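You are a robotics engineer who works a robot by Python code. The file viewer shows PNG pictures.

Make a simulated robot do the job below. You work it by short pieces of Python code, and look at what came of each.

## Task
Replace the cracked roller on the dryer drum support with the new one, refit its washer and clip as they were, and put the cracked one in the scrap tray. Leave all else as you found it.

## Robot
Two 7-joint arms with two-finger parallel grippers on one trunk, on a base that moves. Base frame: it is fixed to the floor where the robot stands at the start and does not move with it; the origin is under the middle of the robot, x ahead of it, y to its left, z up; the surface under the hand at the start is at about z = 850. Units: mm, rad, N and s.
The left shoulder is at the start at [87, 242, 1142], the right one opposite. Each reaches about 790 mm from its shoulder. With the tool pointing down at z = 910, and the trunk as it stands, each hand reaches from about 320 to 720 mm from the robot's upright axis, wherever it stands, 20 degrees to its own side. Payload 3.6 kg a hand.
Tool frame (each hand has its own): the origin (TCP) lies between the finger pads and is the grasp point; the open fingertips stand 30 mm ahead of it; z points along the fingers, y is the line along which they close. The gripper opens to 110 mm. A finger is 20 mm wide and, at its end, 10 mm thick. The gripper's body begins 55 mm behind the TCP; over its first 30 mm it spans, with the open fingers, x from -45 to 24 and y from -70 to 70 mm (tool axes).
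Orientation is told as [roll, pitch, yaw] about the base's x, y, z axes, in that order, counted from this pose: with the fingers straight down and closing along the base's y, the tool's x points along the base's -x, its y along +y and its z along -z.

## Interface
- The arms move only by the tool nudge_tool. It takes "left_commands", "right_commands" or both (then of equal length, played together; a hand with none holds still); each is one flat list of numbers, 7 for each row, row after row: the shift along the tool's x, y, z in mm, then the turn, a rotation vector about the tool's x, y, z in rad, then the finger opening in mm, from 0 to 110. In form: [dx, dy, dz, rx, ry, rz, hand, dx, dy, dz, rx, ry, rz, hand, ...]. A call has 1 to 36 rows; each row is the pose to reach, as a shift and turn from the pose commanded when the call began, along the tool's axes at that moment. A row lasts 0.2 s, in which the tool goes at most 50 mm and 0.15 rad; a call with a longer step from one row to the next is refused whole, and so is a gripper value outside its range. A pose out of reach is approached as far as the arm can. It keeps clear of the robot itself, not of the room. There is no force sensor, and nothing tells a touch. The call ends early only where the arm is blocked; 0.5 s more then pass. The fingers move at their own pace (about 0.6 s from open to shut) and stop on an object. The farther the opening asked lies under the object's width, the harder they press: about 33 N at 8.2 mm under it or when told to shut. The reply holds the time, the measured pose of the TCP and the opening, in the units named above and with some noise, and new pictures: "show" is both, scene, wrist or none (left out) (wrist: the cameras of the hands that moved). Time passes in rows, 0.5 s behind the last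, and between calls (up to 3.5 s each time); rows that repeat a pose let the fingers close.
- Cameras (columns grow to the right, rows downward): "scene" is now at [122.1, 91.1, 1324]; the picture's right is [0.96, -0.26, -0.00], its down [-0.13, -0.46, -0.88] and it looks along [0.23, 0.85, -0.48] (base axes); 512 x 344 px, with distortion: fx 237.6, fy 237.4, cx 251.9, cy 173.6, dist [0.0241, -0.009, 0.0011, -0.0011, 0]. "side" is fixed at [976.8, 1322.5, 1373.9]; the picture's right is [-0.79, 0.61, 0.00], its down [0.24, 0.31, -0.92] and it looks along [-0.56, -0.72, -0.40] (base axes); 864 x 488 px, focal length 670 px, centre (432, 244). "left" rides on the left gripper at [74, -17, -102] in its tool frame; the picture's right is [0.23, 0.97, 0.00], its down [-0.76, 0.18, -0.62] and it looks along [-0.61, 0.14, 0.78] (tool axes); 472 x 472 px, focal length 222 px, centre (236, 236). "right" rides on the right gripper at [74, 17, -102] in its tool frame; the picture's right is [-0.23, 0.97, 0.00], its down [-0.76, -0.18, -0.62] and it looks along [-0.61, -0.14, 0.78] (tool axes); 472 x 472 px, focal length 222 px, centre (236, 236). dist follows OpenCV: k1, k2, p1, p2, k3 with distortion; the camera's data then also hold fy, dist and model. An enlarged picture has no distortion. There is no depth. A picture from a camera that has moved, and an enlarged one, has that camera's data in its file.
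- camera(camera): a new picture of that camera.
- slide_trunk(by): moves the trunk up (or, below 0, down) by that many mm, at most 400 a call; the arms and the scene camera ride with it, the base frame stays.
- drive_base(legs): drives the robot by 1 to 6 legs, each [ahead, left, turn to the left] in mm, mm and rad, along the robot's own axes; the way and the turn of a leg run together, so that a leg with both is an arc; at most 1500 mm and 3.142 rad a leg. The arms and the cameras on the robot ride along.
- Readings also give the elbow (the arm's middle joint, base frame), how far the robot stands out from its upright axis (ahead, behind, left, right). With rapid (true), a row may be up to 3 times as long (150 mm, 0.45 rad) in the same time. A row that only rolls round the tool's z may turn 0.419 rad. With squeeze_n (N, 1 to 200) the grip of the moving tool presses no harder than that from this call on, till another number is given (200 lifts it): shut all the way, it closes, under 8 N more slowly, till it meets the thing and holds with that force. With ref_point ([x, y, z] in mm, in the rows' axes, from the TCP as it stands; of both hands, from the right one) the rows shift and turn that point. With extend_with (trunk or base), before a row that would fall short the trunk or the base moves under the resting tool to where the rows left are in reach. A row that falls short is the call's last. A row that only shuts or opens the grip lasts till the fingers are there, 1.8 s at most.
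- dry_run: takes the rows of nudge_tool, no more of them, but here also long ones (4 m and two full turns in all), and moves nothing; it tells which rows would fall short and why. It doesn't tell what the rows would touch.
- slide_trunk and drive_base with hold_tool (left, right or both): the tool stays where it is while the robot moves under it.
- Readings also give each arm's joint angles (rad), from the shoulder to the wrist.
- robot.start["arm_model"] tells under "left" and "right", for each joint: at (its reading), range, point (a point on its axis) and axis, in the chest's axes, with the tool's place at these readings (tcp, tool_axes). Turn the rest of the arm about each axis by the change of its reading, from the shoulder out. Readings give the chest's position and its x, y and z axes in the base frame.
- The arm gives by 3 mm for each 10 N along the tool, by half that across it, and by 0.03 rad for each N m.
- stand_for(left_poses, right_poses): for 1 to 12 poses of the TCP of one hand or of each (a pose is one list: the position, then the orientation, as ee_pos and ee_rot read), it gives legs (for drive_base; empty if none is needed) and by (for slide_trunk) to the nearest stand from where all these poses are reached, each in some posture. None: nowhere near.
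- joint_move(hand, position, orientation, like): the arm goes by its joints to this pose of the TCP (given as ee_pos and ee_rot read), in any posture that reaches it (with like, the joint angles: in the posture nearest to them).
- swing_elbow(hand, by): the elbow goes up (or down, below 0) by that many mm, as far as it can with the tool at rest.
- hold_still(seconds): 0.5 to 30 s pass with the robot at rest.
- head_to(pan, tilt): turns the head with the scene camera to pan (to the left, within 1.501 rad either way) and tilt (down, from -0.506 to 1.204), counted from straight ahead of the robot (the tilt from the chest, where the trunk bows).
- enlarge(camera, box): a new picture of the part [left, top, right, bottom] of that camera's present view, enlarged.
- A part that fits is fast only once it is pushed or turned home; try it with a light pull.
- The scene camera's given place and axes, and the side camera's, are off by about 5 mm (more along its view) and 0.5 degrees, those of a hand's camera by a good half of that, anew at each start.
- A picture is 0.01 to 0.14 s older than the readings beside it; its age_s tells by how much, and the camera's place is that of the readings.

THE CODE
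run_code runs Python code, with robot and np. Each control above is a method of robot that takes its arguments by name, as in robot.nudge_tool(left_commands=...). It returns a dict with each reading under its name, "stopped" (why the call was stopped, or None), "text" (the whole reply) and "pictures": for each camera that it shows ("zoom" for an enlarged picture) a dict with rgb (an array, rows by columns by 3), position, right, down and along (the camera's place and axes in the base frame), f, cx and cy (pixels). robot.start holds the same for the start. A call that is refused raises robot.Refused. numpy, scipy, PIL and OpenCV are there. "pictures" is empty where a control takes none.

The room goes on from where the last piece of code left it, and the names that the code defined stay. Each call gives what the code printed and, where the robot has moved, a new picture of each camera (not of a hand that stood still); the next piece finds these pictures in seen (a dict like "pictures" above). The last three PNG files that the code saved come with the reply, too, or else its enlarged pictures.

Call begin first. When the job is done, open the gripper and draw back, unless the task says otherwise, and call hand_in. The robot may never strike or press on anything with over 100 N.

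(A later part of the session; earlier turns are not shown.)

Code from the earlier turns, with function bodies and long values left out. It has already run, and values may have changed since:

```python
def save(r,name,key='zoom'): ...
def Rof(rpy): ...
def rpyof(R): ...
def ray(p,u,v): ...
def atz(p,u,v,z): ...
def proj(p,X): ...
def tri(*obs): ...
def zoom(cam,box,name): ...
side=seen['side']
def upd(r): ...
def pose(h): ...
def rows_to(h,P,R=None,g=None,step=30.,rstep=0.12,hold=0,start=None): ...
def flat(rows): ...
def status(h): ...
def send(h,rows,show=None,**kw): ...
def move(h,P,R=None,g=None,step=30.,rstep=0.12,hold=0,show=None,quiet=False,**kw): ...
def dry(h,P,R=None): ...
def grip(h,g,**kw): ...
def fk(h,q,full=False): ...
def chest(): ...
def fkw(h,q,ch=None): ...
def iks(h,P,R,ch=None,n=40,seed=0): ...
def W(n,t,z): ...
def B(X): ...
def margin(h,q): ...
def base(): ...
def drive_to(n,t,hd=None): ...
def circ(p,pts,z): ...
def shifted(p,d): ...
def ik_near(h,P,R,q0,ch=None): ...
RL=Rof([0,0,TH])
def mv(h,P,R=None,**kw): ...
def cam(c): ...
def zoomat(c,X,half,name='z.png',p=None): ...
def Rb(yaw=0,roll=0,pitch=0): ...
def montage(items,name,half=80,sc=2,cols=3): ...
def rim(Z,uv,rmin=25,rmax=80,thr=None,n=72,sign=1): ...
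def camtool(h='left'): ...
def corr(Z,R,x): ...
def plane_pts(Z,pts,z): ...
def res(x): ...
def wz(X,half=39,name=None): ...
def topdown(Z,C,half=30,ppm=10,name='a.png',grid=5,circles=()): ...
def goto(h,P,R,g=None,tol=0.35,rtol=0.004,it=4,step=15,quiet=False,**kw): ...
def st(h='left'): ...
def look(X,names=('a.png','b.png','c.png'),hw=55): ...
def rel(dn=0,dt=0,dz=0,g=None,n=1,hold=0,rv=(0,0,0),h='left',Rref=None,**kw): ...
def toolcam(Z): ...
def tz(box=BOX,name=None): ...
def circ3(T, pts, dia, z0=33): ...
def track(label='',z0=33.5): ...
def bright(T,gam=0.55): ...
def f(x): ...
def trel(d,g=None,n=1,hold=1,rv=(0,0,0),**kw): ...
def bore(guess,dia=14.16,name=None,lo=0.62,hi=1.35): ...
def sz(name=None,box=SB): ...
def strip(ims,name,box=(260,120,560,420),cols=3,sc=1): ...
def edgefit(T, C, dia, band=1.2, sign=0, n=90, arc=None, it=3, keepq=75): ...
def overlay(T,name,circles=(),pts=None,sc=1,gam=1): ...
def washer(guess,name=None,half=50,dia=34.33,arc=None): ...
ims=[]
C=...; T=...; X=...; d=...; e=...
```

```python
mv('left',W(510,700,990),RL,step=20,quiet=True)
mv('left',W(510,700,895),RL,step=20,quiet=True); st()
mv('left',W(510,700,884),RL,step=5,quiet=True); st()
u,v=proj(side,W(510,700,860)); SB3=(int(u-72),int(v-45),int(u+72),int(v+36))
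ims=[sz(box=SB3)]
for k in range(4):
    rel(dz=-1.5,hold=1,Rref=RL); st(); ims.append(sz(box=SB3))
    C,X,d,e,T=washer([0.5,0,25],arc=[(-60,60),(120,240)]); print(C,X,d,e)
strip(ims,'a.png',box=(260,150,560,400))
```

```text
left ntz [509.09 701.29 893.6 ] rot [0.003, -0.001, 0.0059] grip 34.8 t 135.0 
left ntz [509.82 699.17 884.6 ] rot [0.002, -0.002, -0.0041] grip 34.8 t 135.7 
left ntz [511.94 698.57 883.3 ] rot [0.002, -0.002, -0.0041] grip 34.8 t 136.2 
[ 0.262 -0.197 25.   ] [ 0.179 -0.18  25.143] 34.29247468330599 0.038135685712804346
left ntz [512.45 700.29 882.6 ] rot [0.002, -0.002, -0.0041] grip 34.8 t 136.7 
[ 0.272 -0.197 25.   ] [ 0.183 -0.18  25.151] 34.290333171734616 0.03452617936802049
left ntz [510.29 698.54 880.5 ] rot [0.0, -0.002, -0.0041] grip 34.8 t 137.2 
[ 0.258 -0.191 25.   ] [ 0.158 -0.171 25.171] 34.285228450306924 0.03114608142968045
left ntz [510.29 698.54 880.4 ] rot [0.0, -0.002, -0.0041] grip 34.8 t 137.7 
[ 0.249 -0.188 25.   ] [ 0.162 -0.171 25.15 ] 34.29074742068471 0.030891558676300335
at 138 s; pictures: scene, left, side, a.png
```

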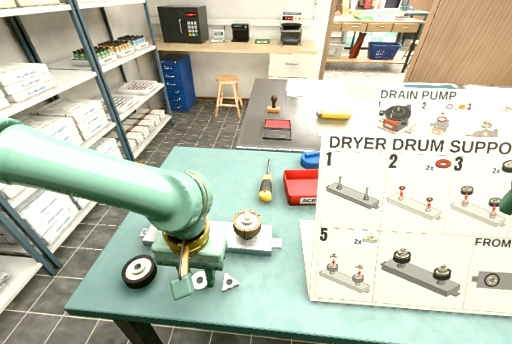

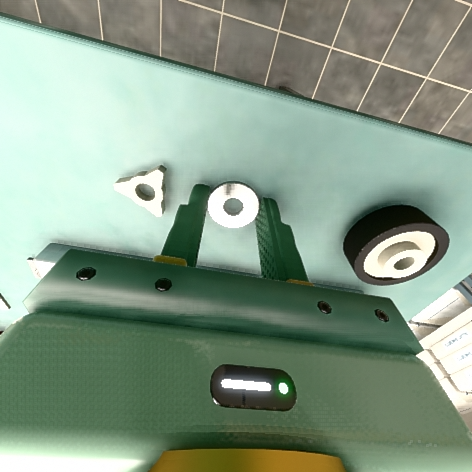

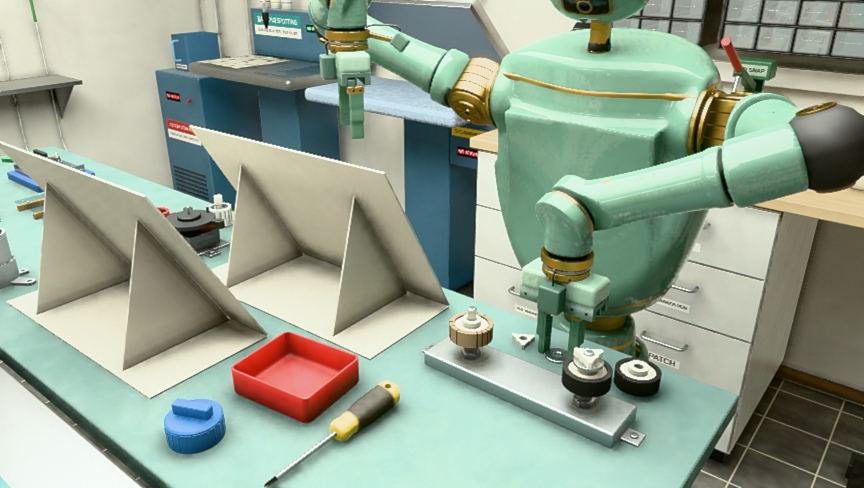

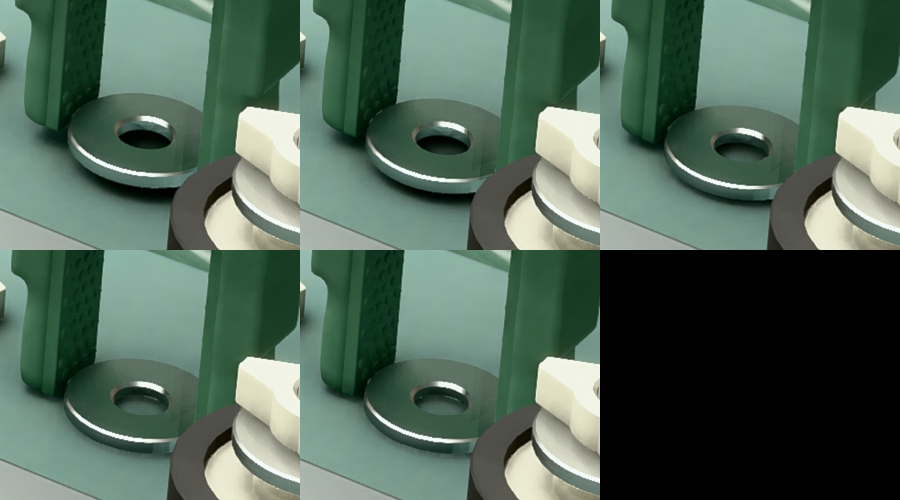

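```python
rel(dz=1.5,hold=1,Rref=RL); st()
WASH_REST=pose('left')[0]
rel(g=46,hold=2); st()
C,X,d,e,T=washer([0.5,0,25],arc=[(-60,60),(120,240)]); print(C,X,d,e)
mv('left',WASH_REST+[0,0,25],RL,step=10,quiet=True)
mv('left',WASH_REST+[0,0,110],RL,step=25,quiet=True)
mv('left',W(610.7,617.6,990),RL,step=20,g=76,quiet=True)
mv('left',W(610.7,617.6,962),RL,step=8,quiet=True); st()
T=tz((171,130,301,260),'b.png'); sz('c.png',(403,290,547,371))
```

```text
left ntz [510.68 698.45 880.4 ] rot [0.0, -0.002, -0.0041] grip 34.8 t 138.2 
left ntz [510.12 698.28 880.  ] rot [0.0, 0.0, -0.0041] grip 46.1 t 139.2 
[-0.571  0.032 25.   ] [-0.349 -0.012 24.624] 34.42882984640008 0.03071035418707524
left ntz [611.36 618.85 963.5 ] rot [0.002, 0.002, -0.0021] grip 76.1 t 144.5
at 145 s; pictures: scene, left, side, b.png, c.png
```

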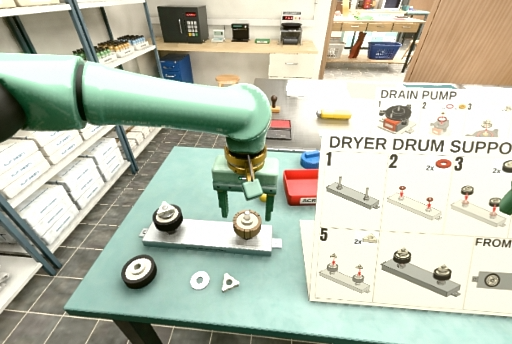

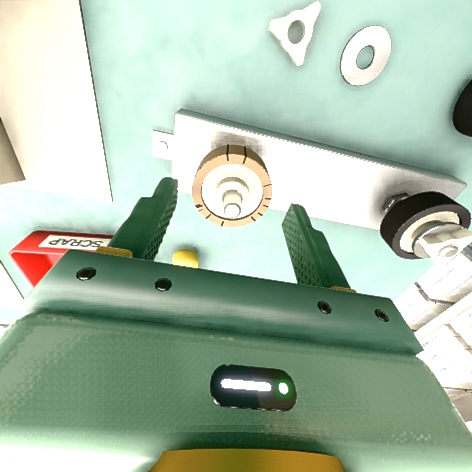

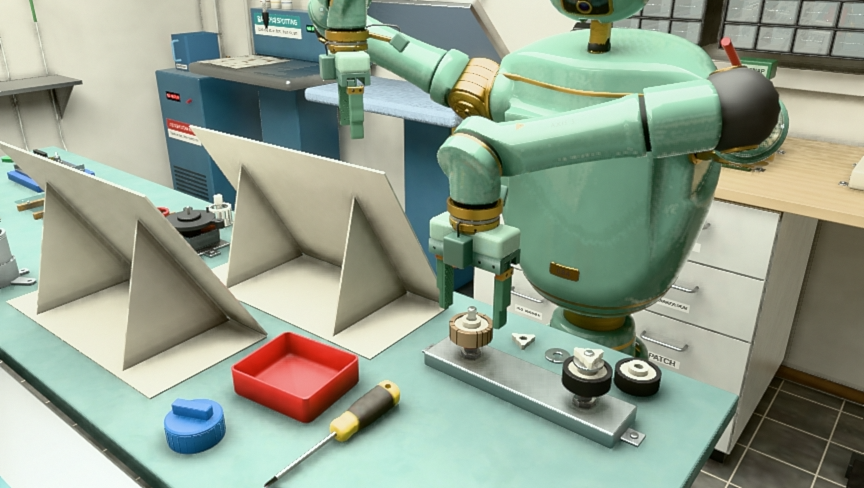

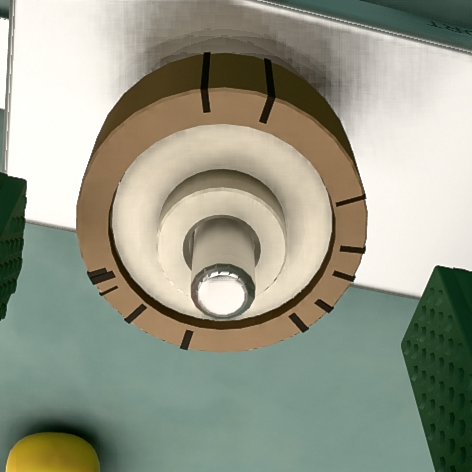

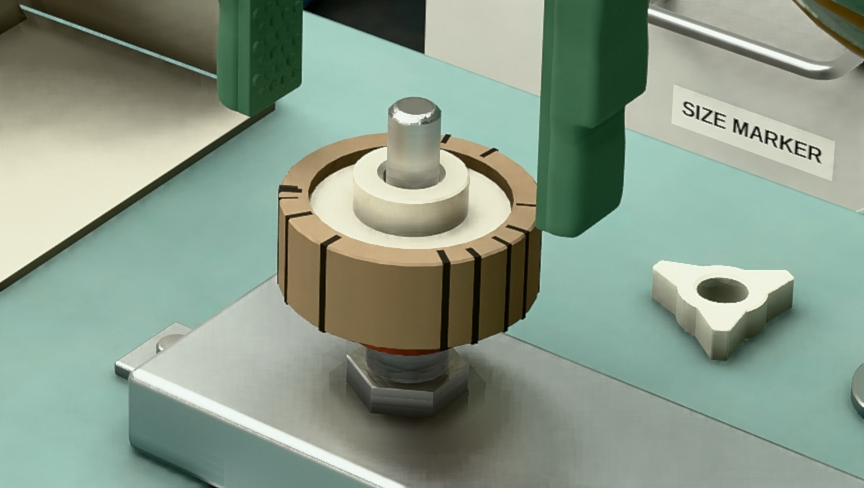

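```python
SB4=(403,290,547,371)
z0=963.0-925.5
c,d=circ(T,[(77,215),(222,88),(367,228),(218,351)],z0); print(c,d)
trel([c[0],c[1],24],n=4,g=70); st()
T=tz((171,145,301,275),'b.png'); sz('c.png',SB4)
```

```text
[ 3.116 -1.816] 56.77821649468887
left ntz [609.91 617.04 939.4 ] rot [0.004, 0.0, -0.0041] grip 69.8 t 145.7
at 146 s; pictures: scene, left, side, b.png, c.png
```

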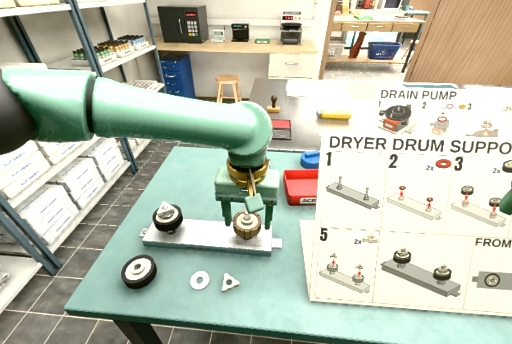

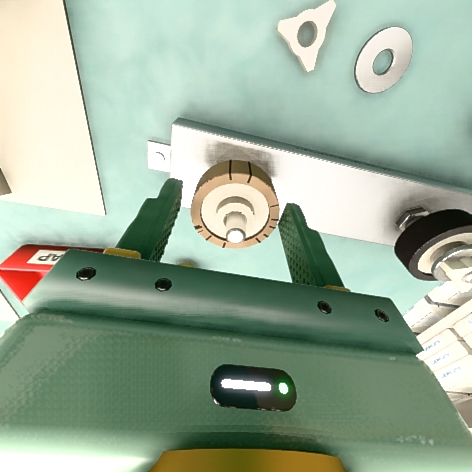

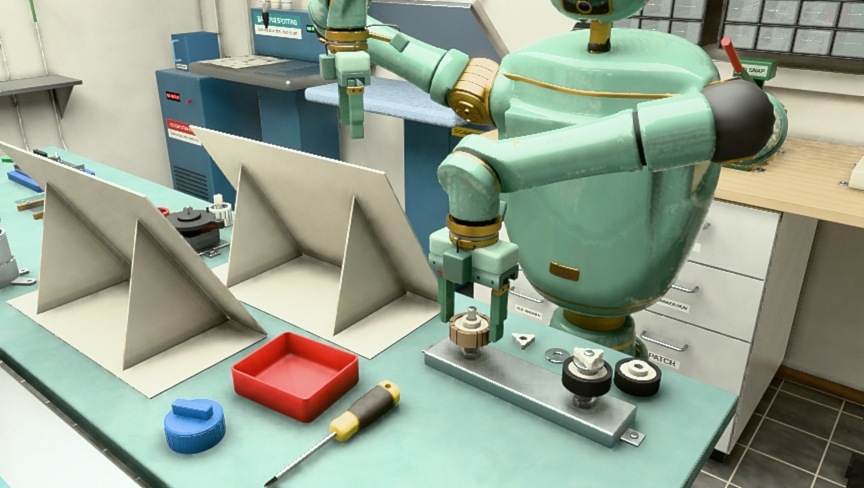

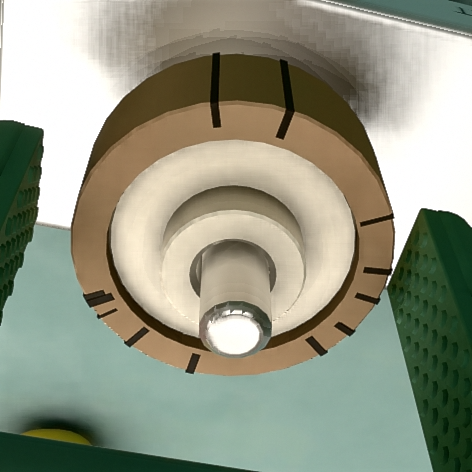

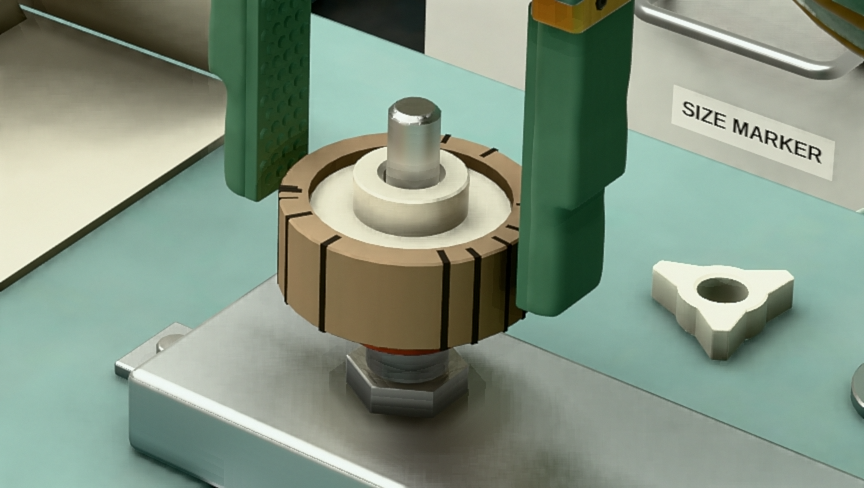

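```python
grip('left',40,squeeze_n=20); st()
OLD_POSE=pose('left'); OLD_T=tz((171,145,301,275),'b.png'); ims=[sz(box=SB4)]
for dz in (8,17):
    trel([0,0,-dz],n=4); st(); ims.append(sz(box=SB4))
strip(ims,'a.png',box=(230,0,630,440),cols=3)
```

```text
left [452.5, 740.5, 939.3] [0.005, -0.003, 0.232] grip 58.3 t 146.6 stopped None
left ntz [610.72 616.54 939.3 ] rot [0.005, -0.003, -0.0001] grip 58.3 t 146.6 
left ntz [610.58 617.7  945.  ] rot [0.005, -0.003, -0.0021] grip 58.3 t 147.7 
left ntz [609.63 617.62 963.6 ] rot [0.005, -0.003, -0.0021] grip 58.3 t 148.9
at 149 s; pictures: scene, left, side, b.png, a.png
```

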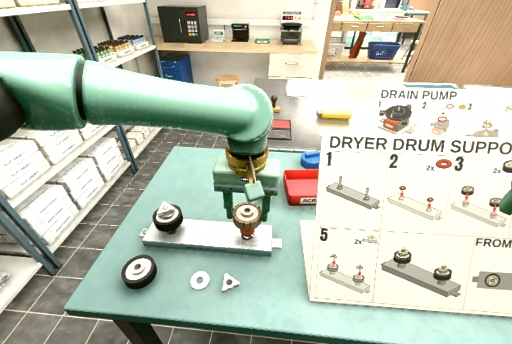

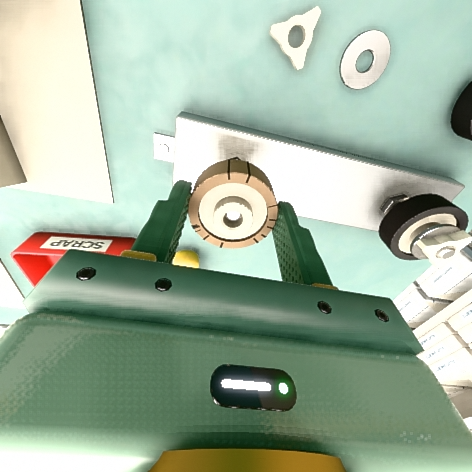

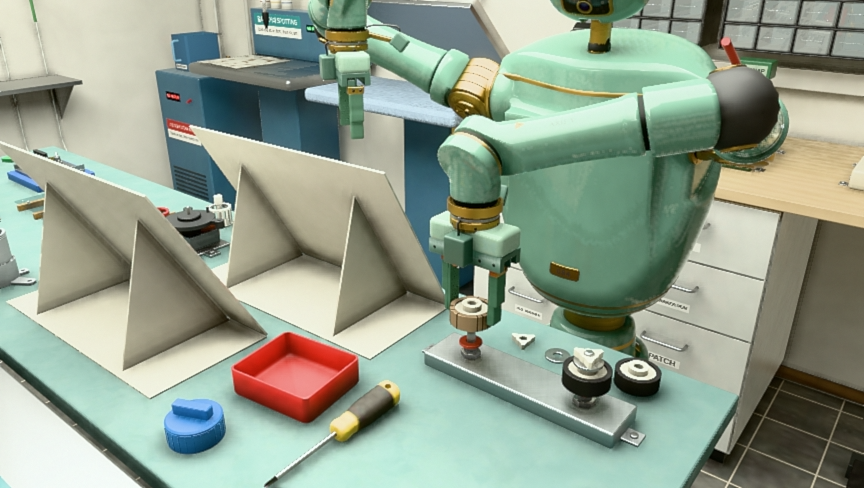

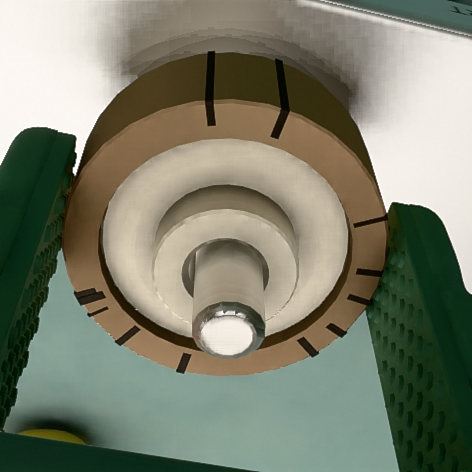

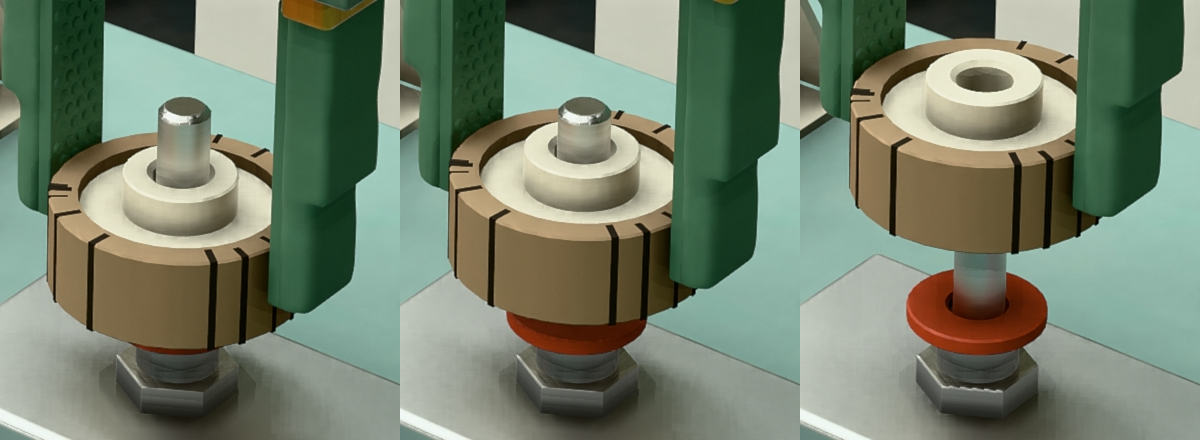

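```python
trel([0,0,-16],n=4); st()
SB5=(403,262,547,343)
trel([0,0,-12],n=3); st(); OLD_UP=(pose('left'),sz('a.png',SB5),zoomat('scene',W(611,618,955),43,'b.png'),toolcam(cam('left')))
trel([0,0,-22],n=3); st()
dry('left',W(720,715,893),RL)
mv('left',W(720,715,1012),RL,step=20,quiet=True); st()
mv('left',W(720,715,905),RL,step=20,quiet=True); st()
mv('left',W(720,715,897),RL,step=4,quiet=True); st()
u,v=proj(side,W(720,715,870)); SB6=(int(u-72),min(int(v-45),407),int(u+72),min(int(v+36),488))
ims=[sz(box=SB6)]
for k in range(3):
    rel(dz=-2,hold=1,Rref=RL); st(); ims.append(sz(box=SB6))
strip(ims,'c.png',box=(200,100,640,488),cols=2)
```

```text
left ntz [609.95 617.65 978.4 ] rot [0.007, -0.003, -0.0021] grip 58.3 t 150.2 
left ntz [609.48 616.53 993.1 ] rot [0.0, -0.001, -0.0041] grip 58.3 t 151.4 
left ntz [ 609.6  616.6 1013.9] rot [0.002, -0.001, -0.0041] grip 58.3 t 152.3 
every row is in reach
left ntz [ 718.68  714.22 1012.3 ] rot [0.002, -0.001, -0.0041] grip 58.3 t 154.5 
left ntz [720.43 715.97 903.6 ] rot [-0.001, 0.001, 0.0049] grip 58.3 t 156.0 
left ntz [720.4  714.54 899.3 ] rot [0.001, -0.001, -0.0031] grip 58.3 t 156.9 
left ntz [720.81 714.54 896.6 ] rot [0.001, -0.001, -0.0031] grip 58.3 t 157.5 
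left ntz [719.58 714.11 895.5 ] rot [0.001, -0.001, -0.0031] grip 58.3 t 158.2 
left ntz [719.46 714.04 895.5 ] rot [0.002, -0.002, -0.0031] grip 58.3 t 158.6
at 159 s; pictures: scene, left, side, a.png, b.png, c.png
```

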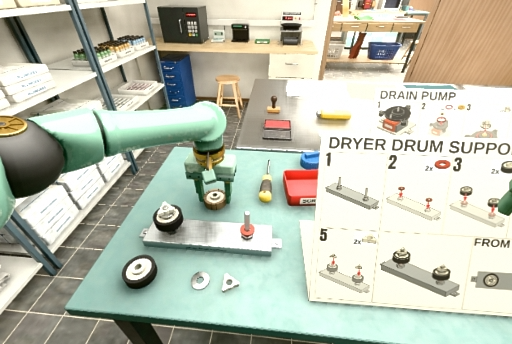

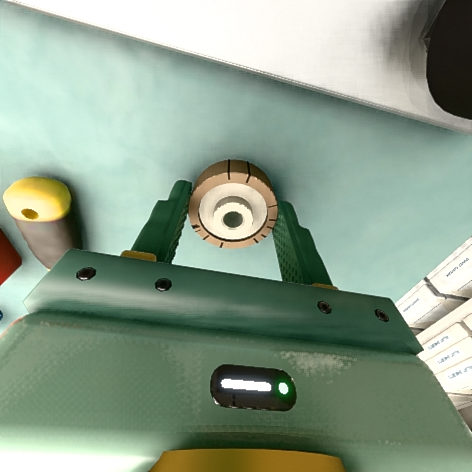

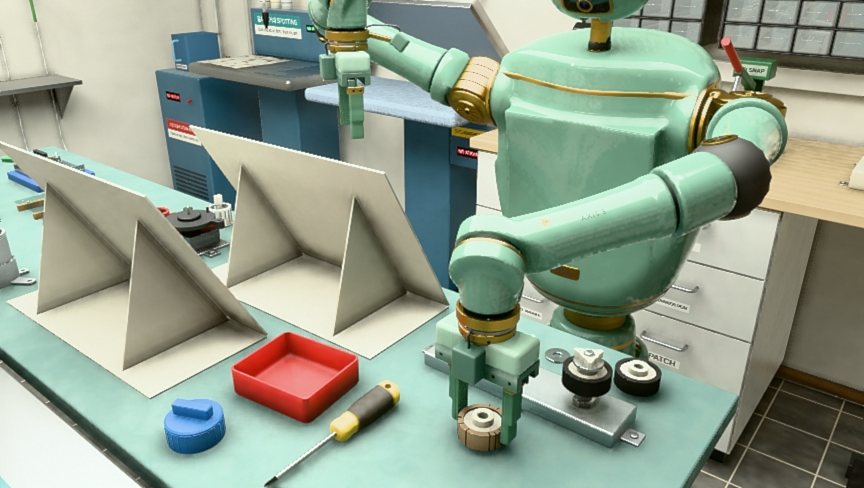

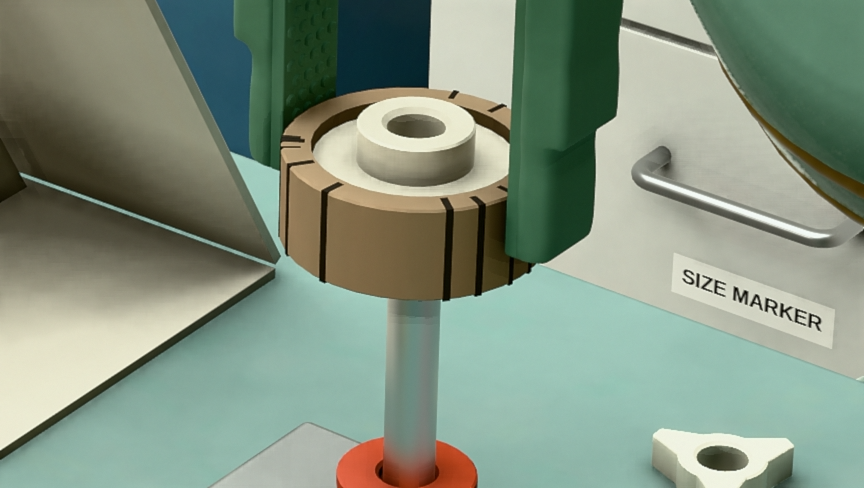

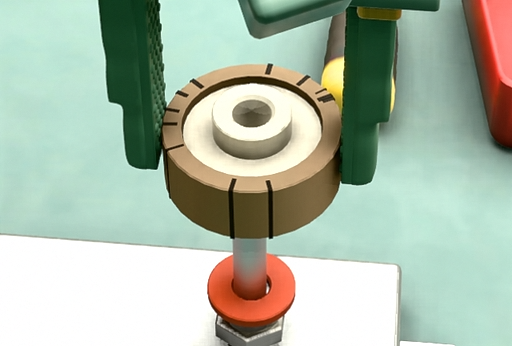

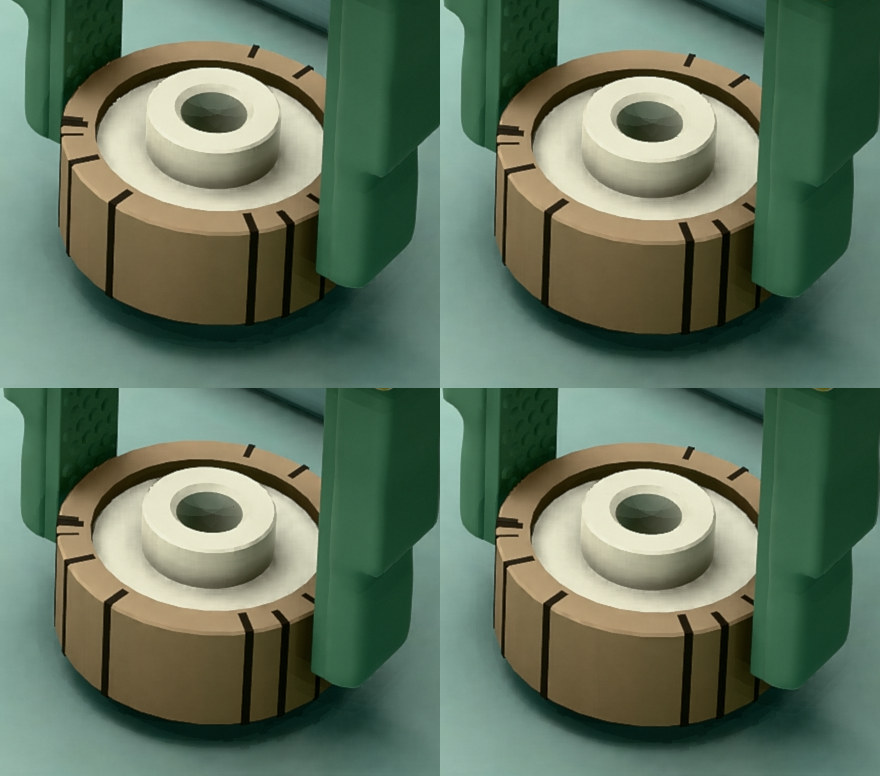

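```python
rel(dz=1.3,hold=1,Rref=RL); OLD_REST=pose('left')[0]
rel(g=78,hold=2,squeeze_n=200); st()
mv('left',OLD_REST+[0,0,40],RL,step=10,quiet=True)
mv('left',OLD_REST+[0,0,110],RL,step=25,quiet=True)
mv('left',W(610.3,617.3,1000),RL,step=20,quiet=True)
mv('left',W(610.3,617.3,992),RL,step=8,quiet=True); st()
BARE=(pose('left'),tz((193,125,271,203),'a.png'),sz('b.png',(403,284,547,365)),toolcam(cam('left')))
mv('left',W(510,815,1010),RL,step=25,quiet=True)
mv('left',W(510,815,925),RL,step=20,quiet=True); st()
T=tz((171,130,301,260),'c.png')
```

```text
left ntz [719.77 714.48 893.3 ] rot [0.0, -0.001, -0.0031] grip 78.4 t 160.1 
left ntz [611.17 616.74 991.8 ] rot [0.003, -0.003, 0.0059] grip 78.4 t 165.6 
left ntz [509.14 815.85 925.3 ] rot [-0.002, -0.001, 0.0039] grip 78.4 t 169.3
at 169 s; pictures: scene, left, side, a.png, b.png, c.png
```

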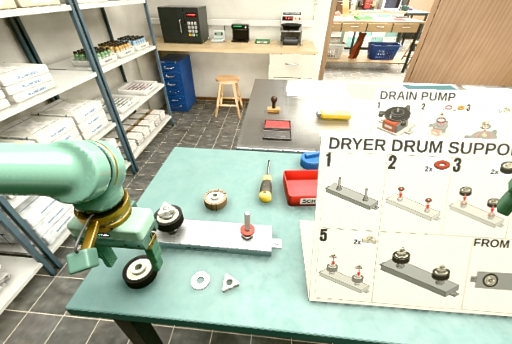

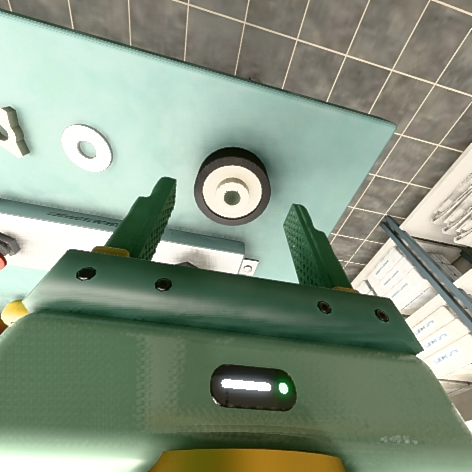

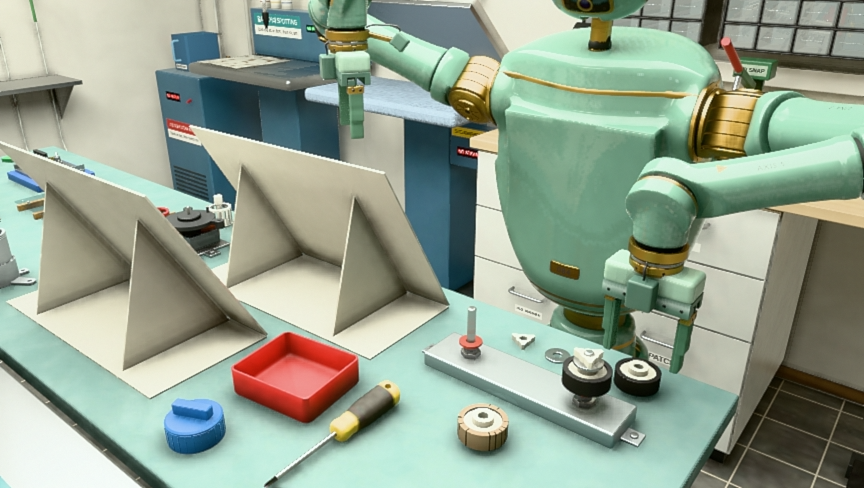

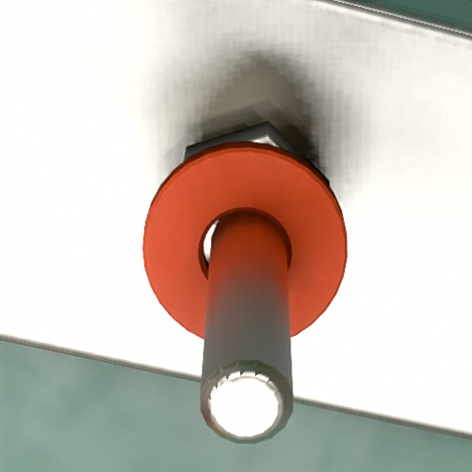

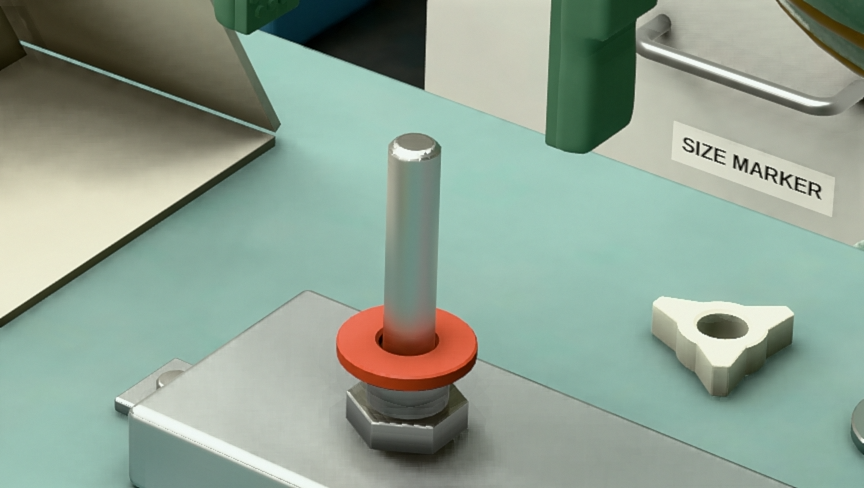

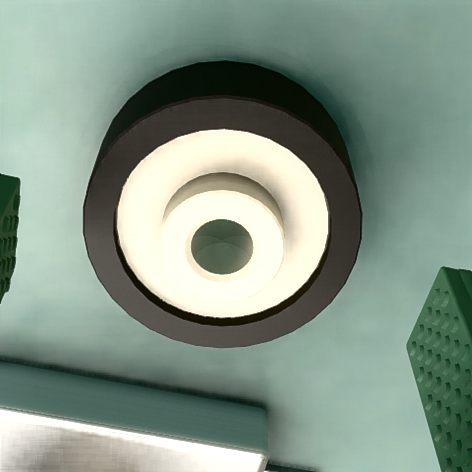

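```python
def tyre(T,guess,dia=57.5,band=2.5):
    C,d,e,uv=edgefit(T,guess,dia,band=band,sign=0,arc=[(95,265)]); return C,d,e,uv
for z0 in (13,15,17):
    print('old',z0,tyre(OLD_T,[0,0,z0])[:3])
for z0 in (42,44,46):
    c,d=circ(T,[(83,218),(222,97),(362,222),(222,347)],z0); print(z0,c,d)
    c,d=circ(T,[(191,246),(222,219),(253,246),(222,274)],z0-4.5); print('  bore',c,d)
```

```text
old 13 (array([ 1.702, -0.64 , 13.   ]), np.float64(56.4022107316182), 0.06883291821245052)
old 15 (array([ 0.414, -0.404, 15.   ]), np.float64(57.30676299641966), 0.08485988320824589)
old 17 (array([-0.865, -0.148, 17.   ]), np.float64(58.24959650737017), 0.08231019356248126)
42 [ 0.605 -1.264] 56.092090280669666
  bore [ 0.277 -1.248] 12.309919913880176
44 [-0.424 -1.073] 56.850578117553034
  bore [-0.788 -1.05 ] 12.481600339543919
46 [-1.453 -0.881] 57.609065954436375
  bore [-1.854 -0.853] 12.653280765207656
at 169 s; pictures: none, as the robot has not moved
```

```python
trel([-1.4,-0.6,30.2],n=5,g=72); st()
T=tz((171,145,301,275)); print(tyre(T,[0,0,15.5])[:3])
grip('left',40,squeeze_n=30); st()
NEW_T=tz((171,145,301,275),'a.png'); print(tyre(NEW_T,[0,0,15.5])[:3])
trel([0,0,-30],n=5); st()
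NEW_T=tz((171,145,301,275),'b.png'); print(tyre(NEW_T,[0,0,15.5])[:3])
print(edgefit(NEW_T,[0,0,11],12.6,band=1.5,sign=1)[:3])
```

```text
left ntz [510.21 816.01 894.5 ] rot [-0.002, -0.004, 0.0109] grip 72.4 t 170.7 
(array([ 0.531, -0.301, 15.5  ]), np.float64(57.88550803221764), 0.03459153251805702)
left [309.2, 911.6, 894.9] [-0.002, -0.004, 0.243] grip 57.2 t 171.5 stopped None
left ntz [510.62 816.02 894.9 ] rot [-0.002, -0.004, 0.0109] grip 57.2 t 171.5 
(array([ 0.836, -0.257, 15.5  ]), np.float64(57.58625820031349), 0.03626168948423114)
left ntz [511.43 815.52 923.7 ] rot [-0.002, -0.002, 0.0109] grip 57.2 t 173.2 
(array([ 0.882, -0.284, 15.5  ]), np.float64(57.71358217283587), 0.04706964177068329)
(array([ 0.315, -0.131, 11.   ]), np.float64(12.69707320272579), 0.02327352440446928)
at 173 s; pictures: scene, left, side, a.png, b.png
```

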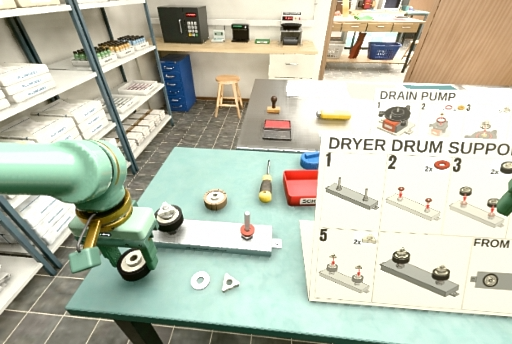

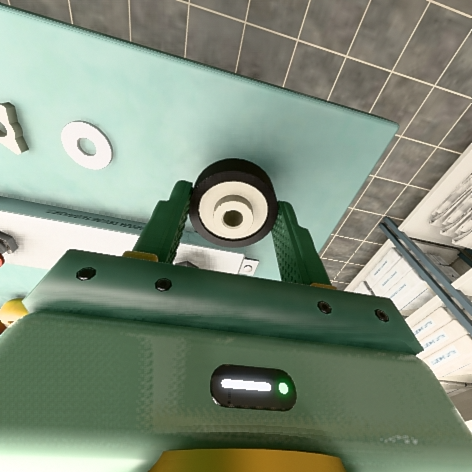

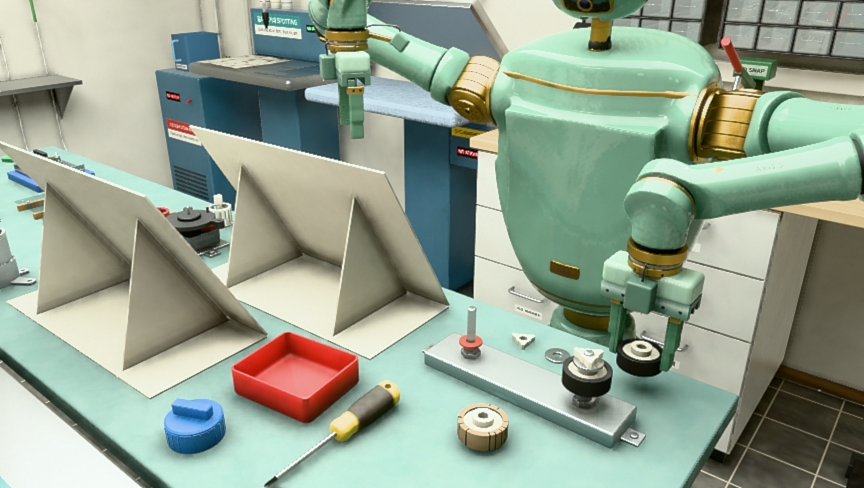

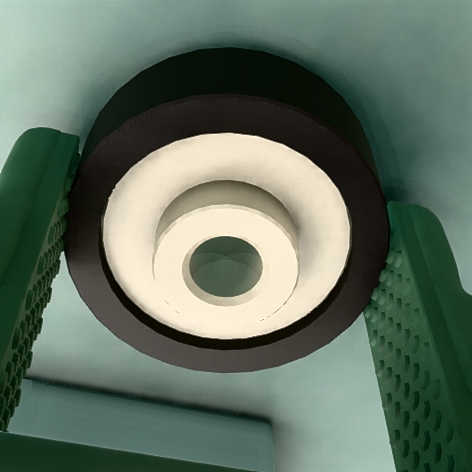

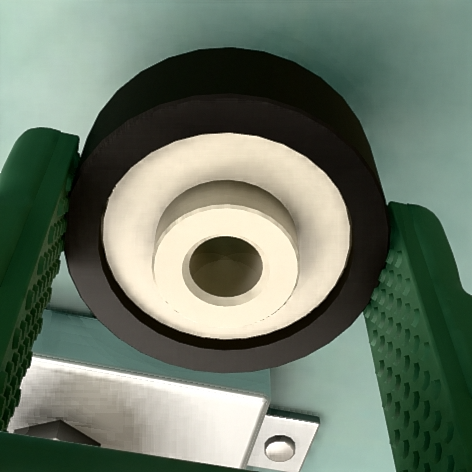

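```python
mv('left',W(510,815,1020),RL,step=25,quiet=True)
mv('left',W(611,617.3,1015),RL,step=25,quiet=True); st()
mv('left',W(611,617.3,1000),RL,step=5,quiet=True); st()
mv('left',W(611,617.3,993),RL,step=4,quiet=True); st()
Zs=sz('a.png',SB5); Zh=zoomat('scene',W(611,618,955),43,'b.png'); Zw=toolcam(cam('left'))
print(Zh['cx'],Zh['cy'],OLD_UP[2]['cx'],OLD_UP[2]['cy'],Zh['position'],OLD_UP[2]['position'])
```

```text
left ntz [ 610.88  616.81 1017.3 ] rot [-0.002, 0.001, 0.0039] grip 57.2 t 176.7 
left ntz [ 609.09  616.21 1000.8 ] rot [-0.003, 0.001, 0.0039] grip 57.2 t 177.8 
left ntz [612.37 617.9  991.8 ] rot [0.002, -0.002, -0.0011] grip 57.2 t 178.7 
279.0 -43.8 279.0 -43.8 [ 139.7  624.5 1301.2] [ 141.1  624.9 1298.1]
at 179 s; pictures: scene, left, side, a.png, b.png
```

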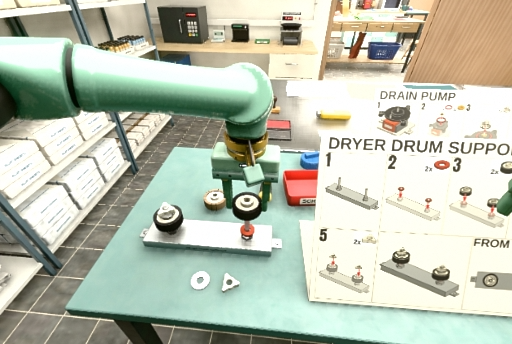

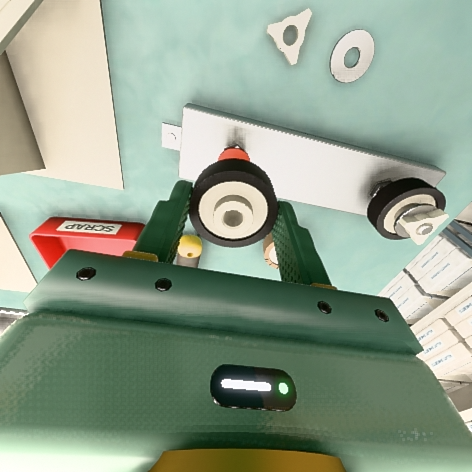

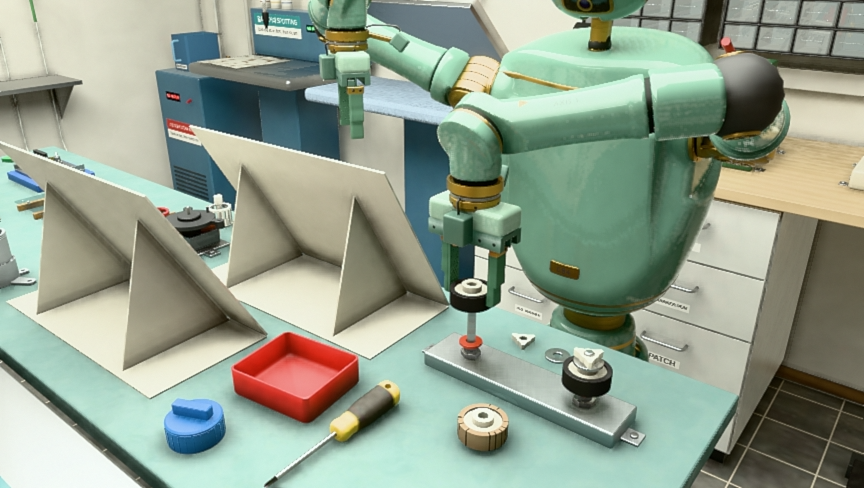

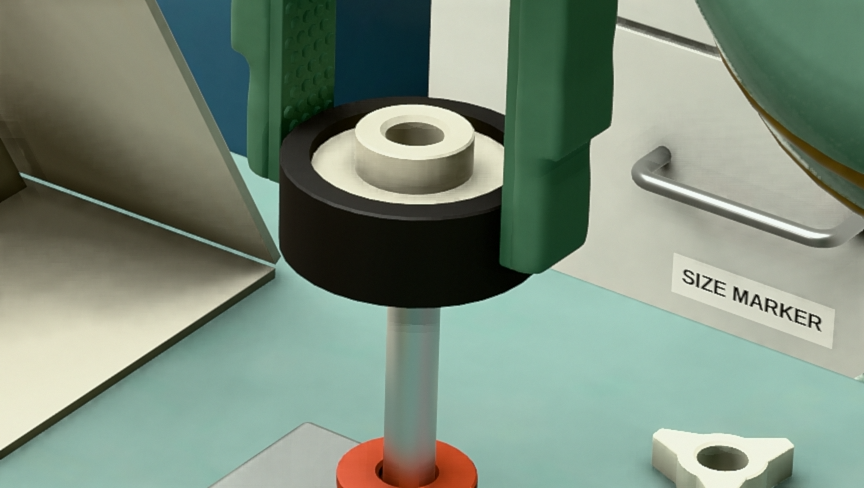

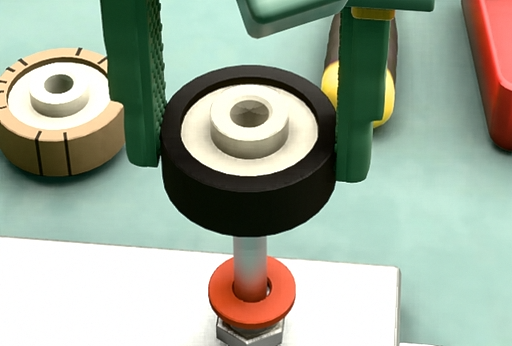

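```python
def lateral(Z,ref_uv,ref_z,obj_uv):
    # signed distance (mm, + to the picture's right) of the object's ray from the upright line through the reference, and the direction it is measured along
    o,d1=ray(Z,*ref_uv); _,d2=ray(Z,*obj_uv); X=atz(Z,*ref_uv,ref_z)
    L=np.linalg.norm((X-o)[:2]); a=d1[:2]/np.linalg.norm(d1[:2]); b=d2[:2]/np.linalg.norm(d2[:2]); rt=np.array([a[1],-a[0]])
    return L*(b@rt),B(np.r_[rt,0])[:2]
def edges_row(Z,y,x0,x1,w=6):
    a=np.asarray(Z['rgb']).astype(float)[y-2:y+3].mean(0); g=np.linalg.norm(np.diff(a,axis=0),axis=1); o=[]
    for x in(x0,x1):
        k=x-w+np.argmax(g[x-w:x+w]); ww=g[k-1:k+2]; o.append(k+1+(ww[2]-ww[0])/ww.sum())
    return o,(o[0]+o[1])/2
print(edges_row(Zs,335,388,440),edges_row(Zs,400,386,438),edges_row(Zs,134,386,444),edges_row(Zs,145,355,474,4))
print(edges_row(Zh,245,234,267,4),edges_row(Zh,113,230,268,4),edges_row(Zh,150,162,335,4))
a,da=lateral(Zs,(edges_row(Zs,335,388,440)[1],335),930,(edges_row(Zs,134,386,444)[1],134))
b,db=lateral(Zh,(edges_row(Zh,245,234,267,4)[1],245),920,(edges_row(Zh,113,230,268,4)[1],113))
print(a,da,b,db,np.linalg.solve([da,db],[a,b]))
# wrist: post in the tool frame in BARE
Tb=BARE[1]
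for z0 in (47,49,51): print(z0,edgefit(Tb,[0,0,z0],11.6,band=1.5,arc=[(100,260)])[:3])
Tn=tz((193,125,271,203),'a.png'); overlay(Tb,'b.png')
```

```text
([np.float64(386.8881208897439), np.float64(439.6073059712567)], np.float64(413.2477134305003)) ([np.float64(385.00688987987627), np.float64(437.2497426535714)], np.float64(411.1283162667238)) ([np.float64(385.3964817530368), np.float64(444.00420236370564)], np.float64(414.70034205837123)) ([np.float64(355.93331750746904), np.float64(474.1471216177678)], np.float64(415.0402195626184))
([np.float64(233.2860670643641), np.float64(266.744228844024)], np.float64(250.01514795419405)) ([np.float64(230.01720381752796), np.float64(268.94818833684013)], np.float64(249.48269607718404)) ([np.float64(166.19813046329062), np.float64(334.70176069358894)], np.float64(250.44994557843978))
-0.8639266060036481 [-0.573  0.82 ] 0.6259907216758882 [ 0.134 -0.991] [ 0.749 -0.531]
47 (array([ 1.322,  0.37 , 47.   ]), np.float64(10.72761317226377), 0.11068579528259015)
49 (array([-0.802, -0.078, 49.   ]), np.float64(8.288559545160476), 0.0239413475400303)
51 (array([-1.609,  0.02 , 51.   ]), np.float64(8.763204538865272), 0.04822127751280769)
at 179 s; pictures: a.png, b.png
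```

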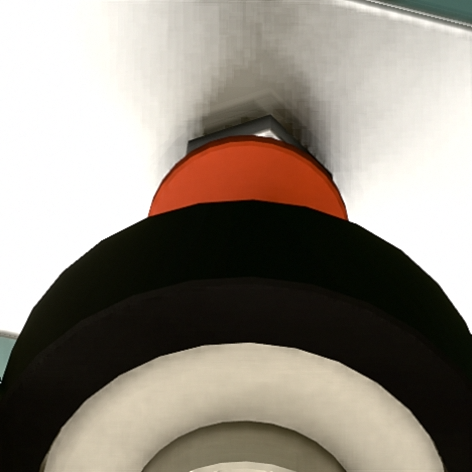

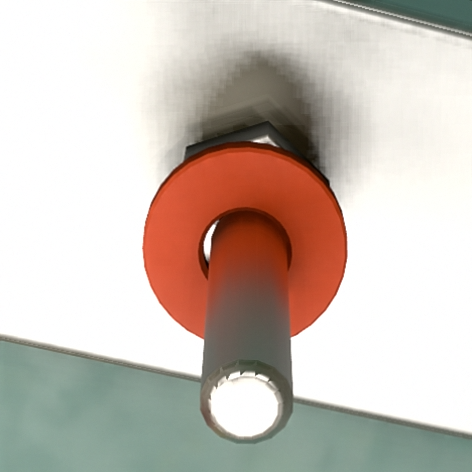

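```python
rel(dn=-0.75,dt=0.55,hold=1,Rref=RL); st()
ims=[sz(box=SB5)]
for dz in (3,3,4):
    rel(dz=-dz,n=2,hold=1,Rref=RL); st(); ims.append(sz(box=SB5))
    Tn=tz((171,145,301,275)); print(edgefit(Tn,[0,0,11],12.6,band=1.5,sign=1)[:3])
strip(ims,'a.png',box=(260,60,560,488),cols=4)
```

```text
left ntz [612.45 619.52 992.1 ] rot [0.002, -0.002, -0.0011] grip 57.2 t 179.2 
left ntz [611.67 617.96 987.9 ] rot [0.002, -0.002, -0.0011] grip 57.2 t 180.0 
(array([ 0.311, -0.126, 11.   ]), np.float64(12.737931491150716), 0.02666622882342562)
left ntz [611.76 618.35 987.9 ] rot [0.0, -0.002, -0.0031] grip 57.2 t 180.7 
(array([ 0.31 , -0.142, 11.   ]), np.float64(12.744444232303247), 0.02777875358716786)
left ntz [611.82 619.05 982.5 ] rot [-0.002, 0.0, -0.0021] grip 57.2 t 181.4 
(array([ 0.305, -0.141, 11.   ]), np.float64(12.743806394020504), 0.028436182307018498)
at 181 s; pictures: scene, left, side, a.png
```

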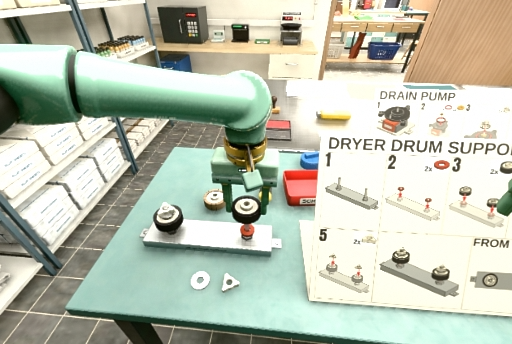

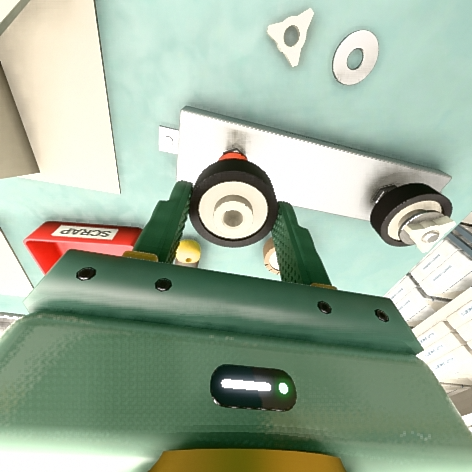

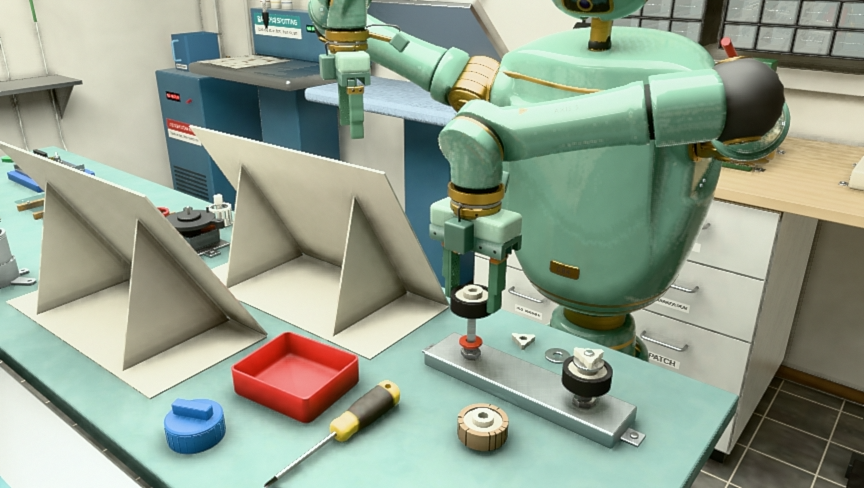

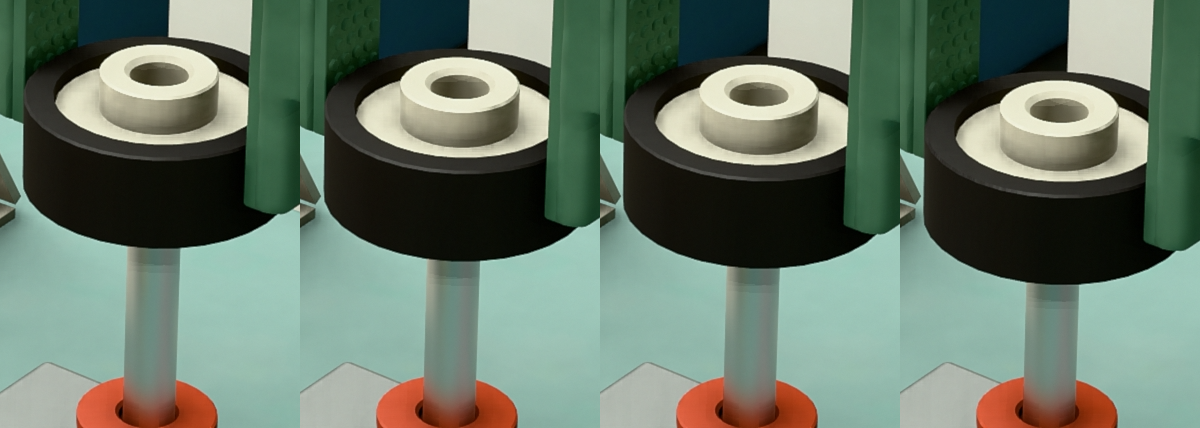

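```python
ims=[]
for dn,dt,dz in ((-0.3,-0.4,12),(0,0,14),(0,0,12),(0,0,4),(0,0,2.5)):
    rel(dn=dn,dt=dt,dz=-dz,n=3,hold=1,Rref=RL); st(); ims.append(sz(box=SB4))
strip(ims,'a.png',box=(260,0,560,440),cols=5)
```

```text
left ntz [612.3  618.02 970.1 ] rot [0.002, -0.001, -0.0021] grip 57.2 t 182.3 
left ntz [612.22 618.14 956.4 ] rot [-0.0, -0.001, -0.0021] grip 57.2 t 183.2 
left ntz [611.5 618.1 944.2] rot [-0.0, -0.001, -0.0021] grip 57.2 t 184.1 
left ntz [611.62 618.18 939.8 ] rot [0.0, -0.003, -0.0021] grip 57.2 t 185.0 
left ntz [612.05 618.28 938.2 ] rot [0.0, -0.003, -0.0021] grip 57.2 t 185.9
at 186 s; pictures: scene, left, side, a.png
```

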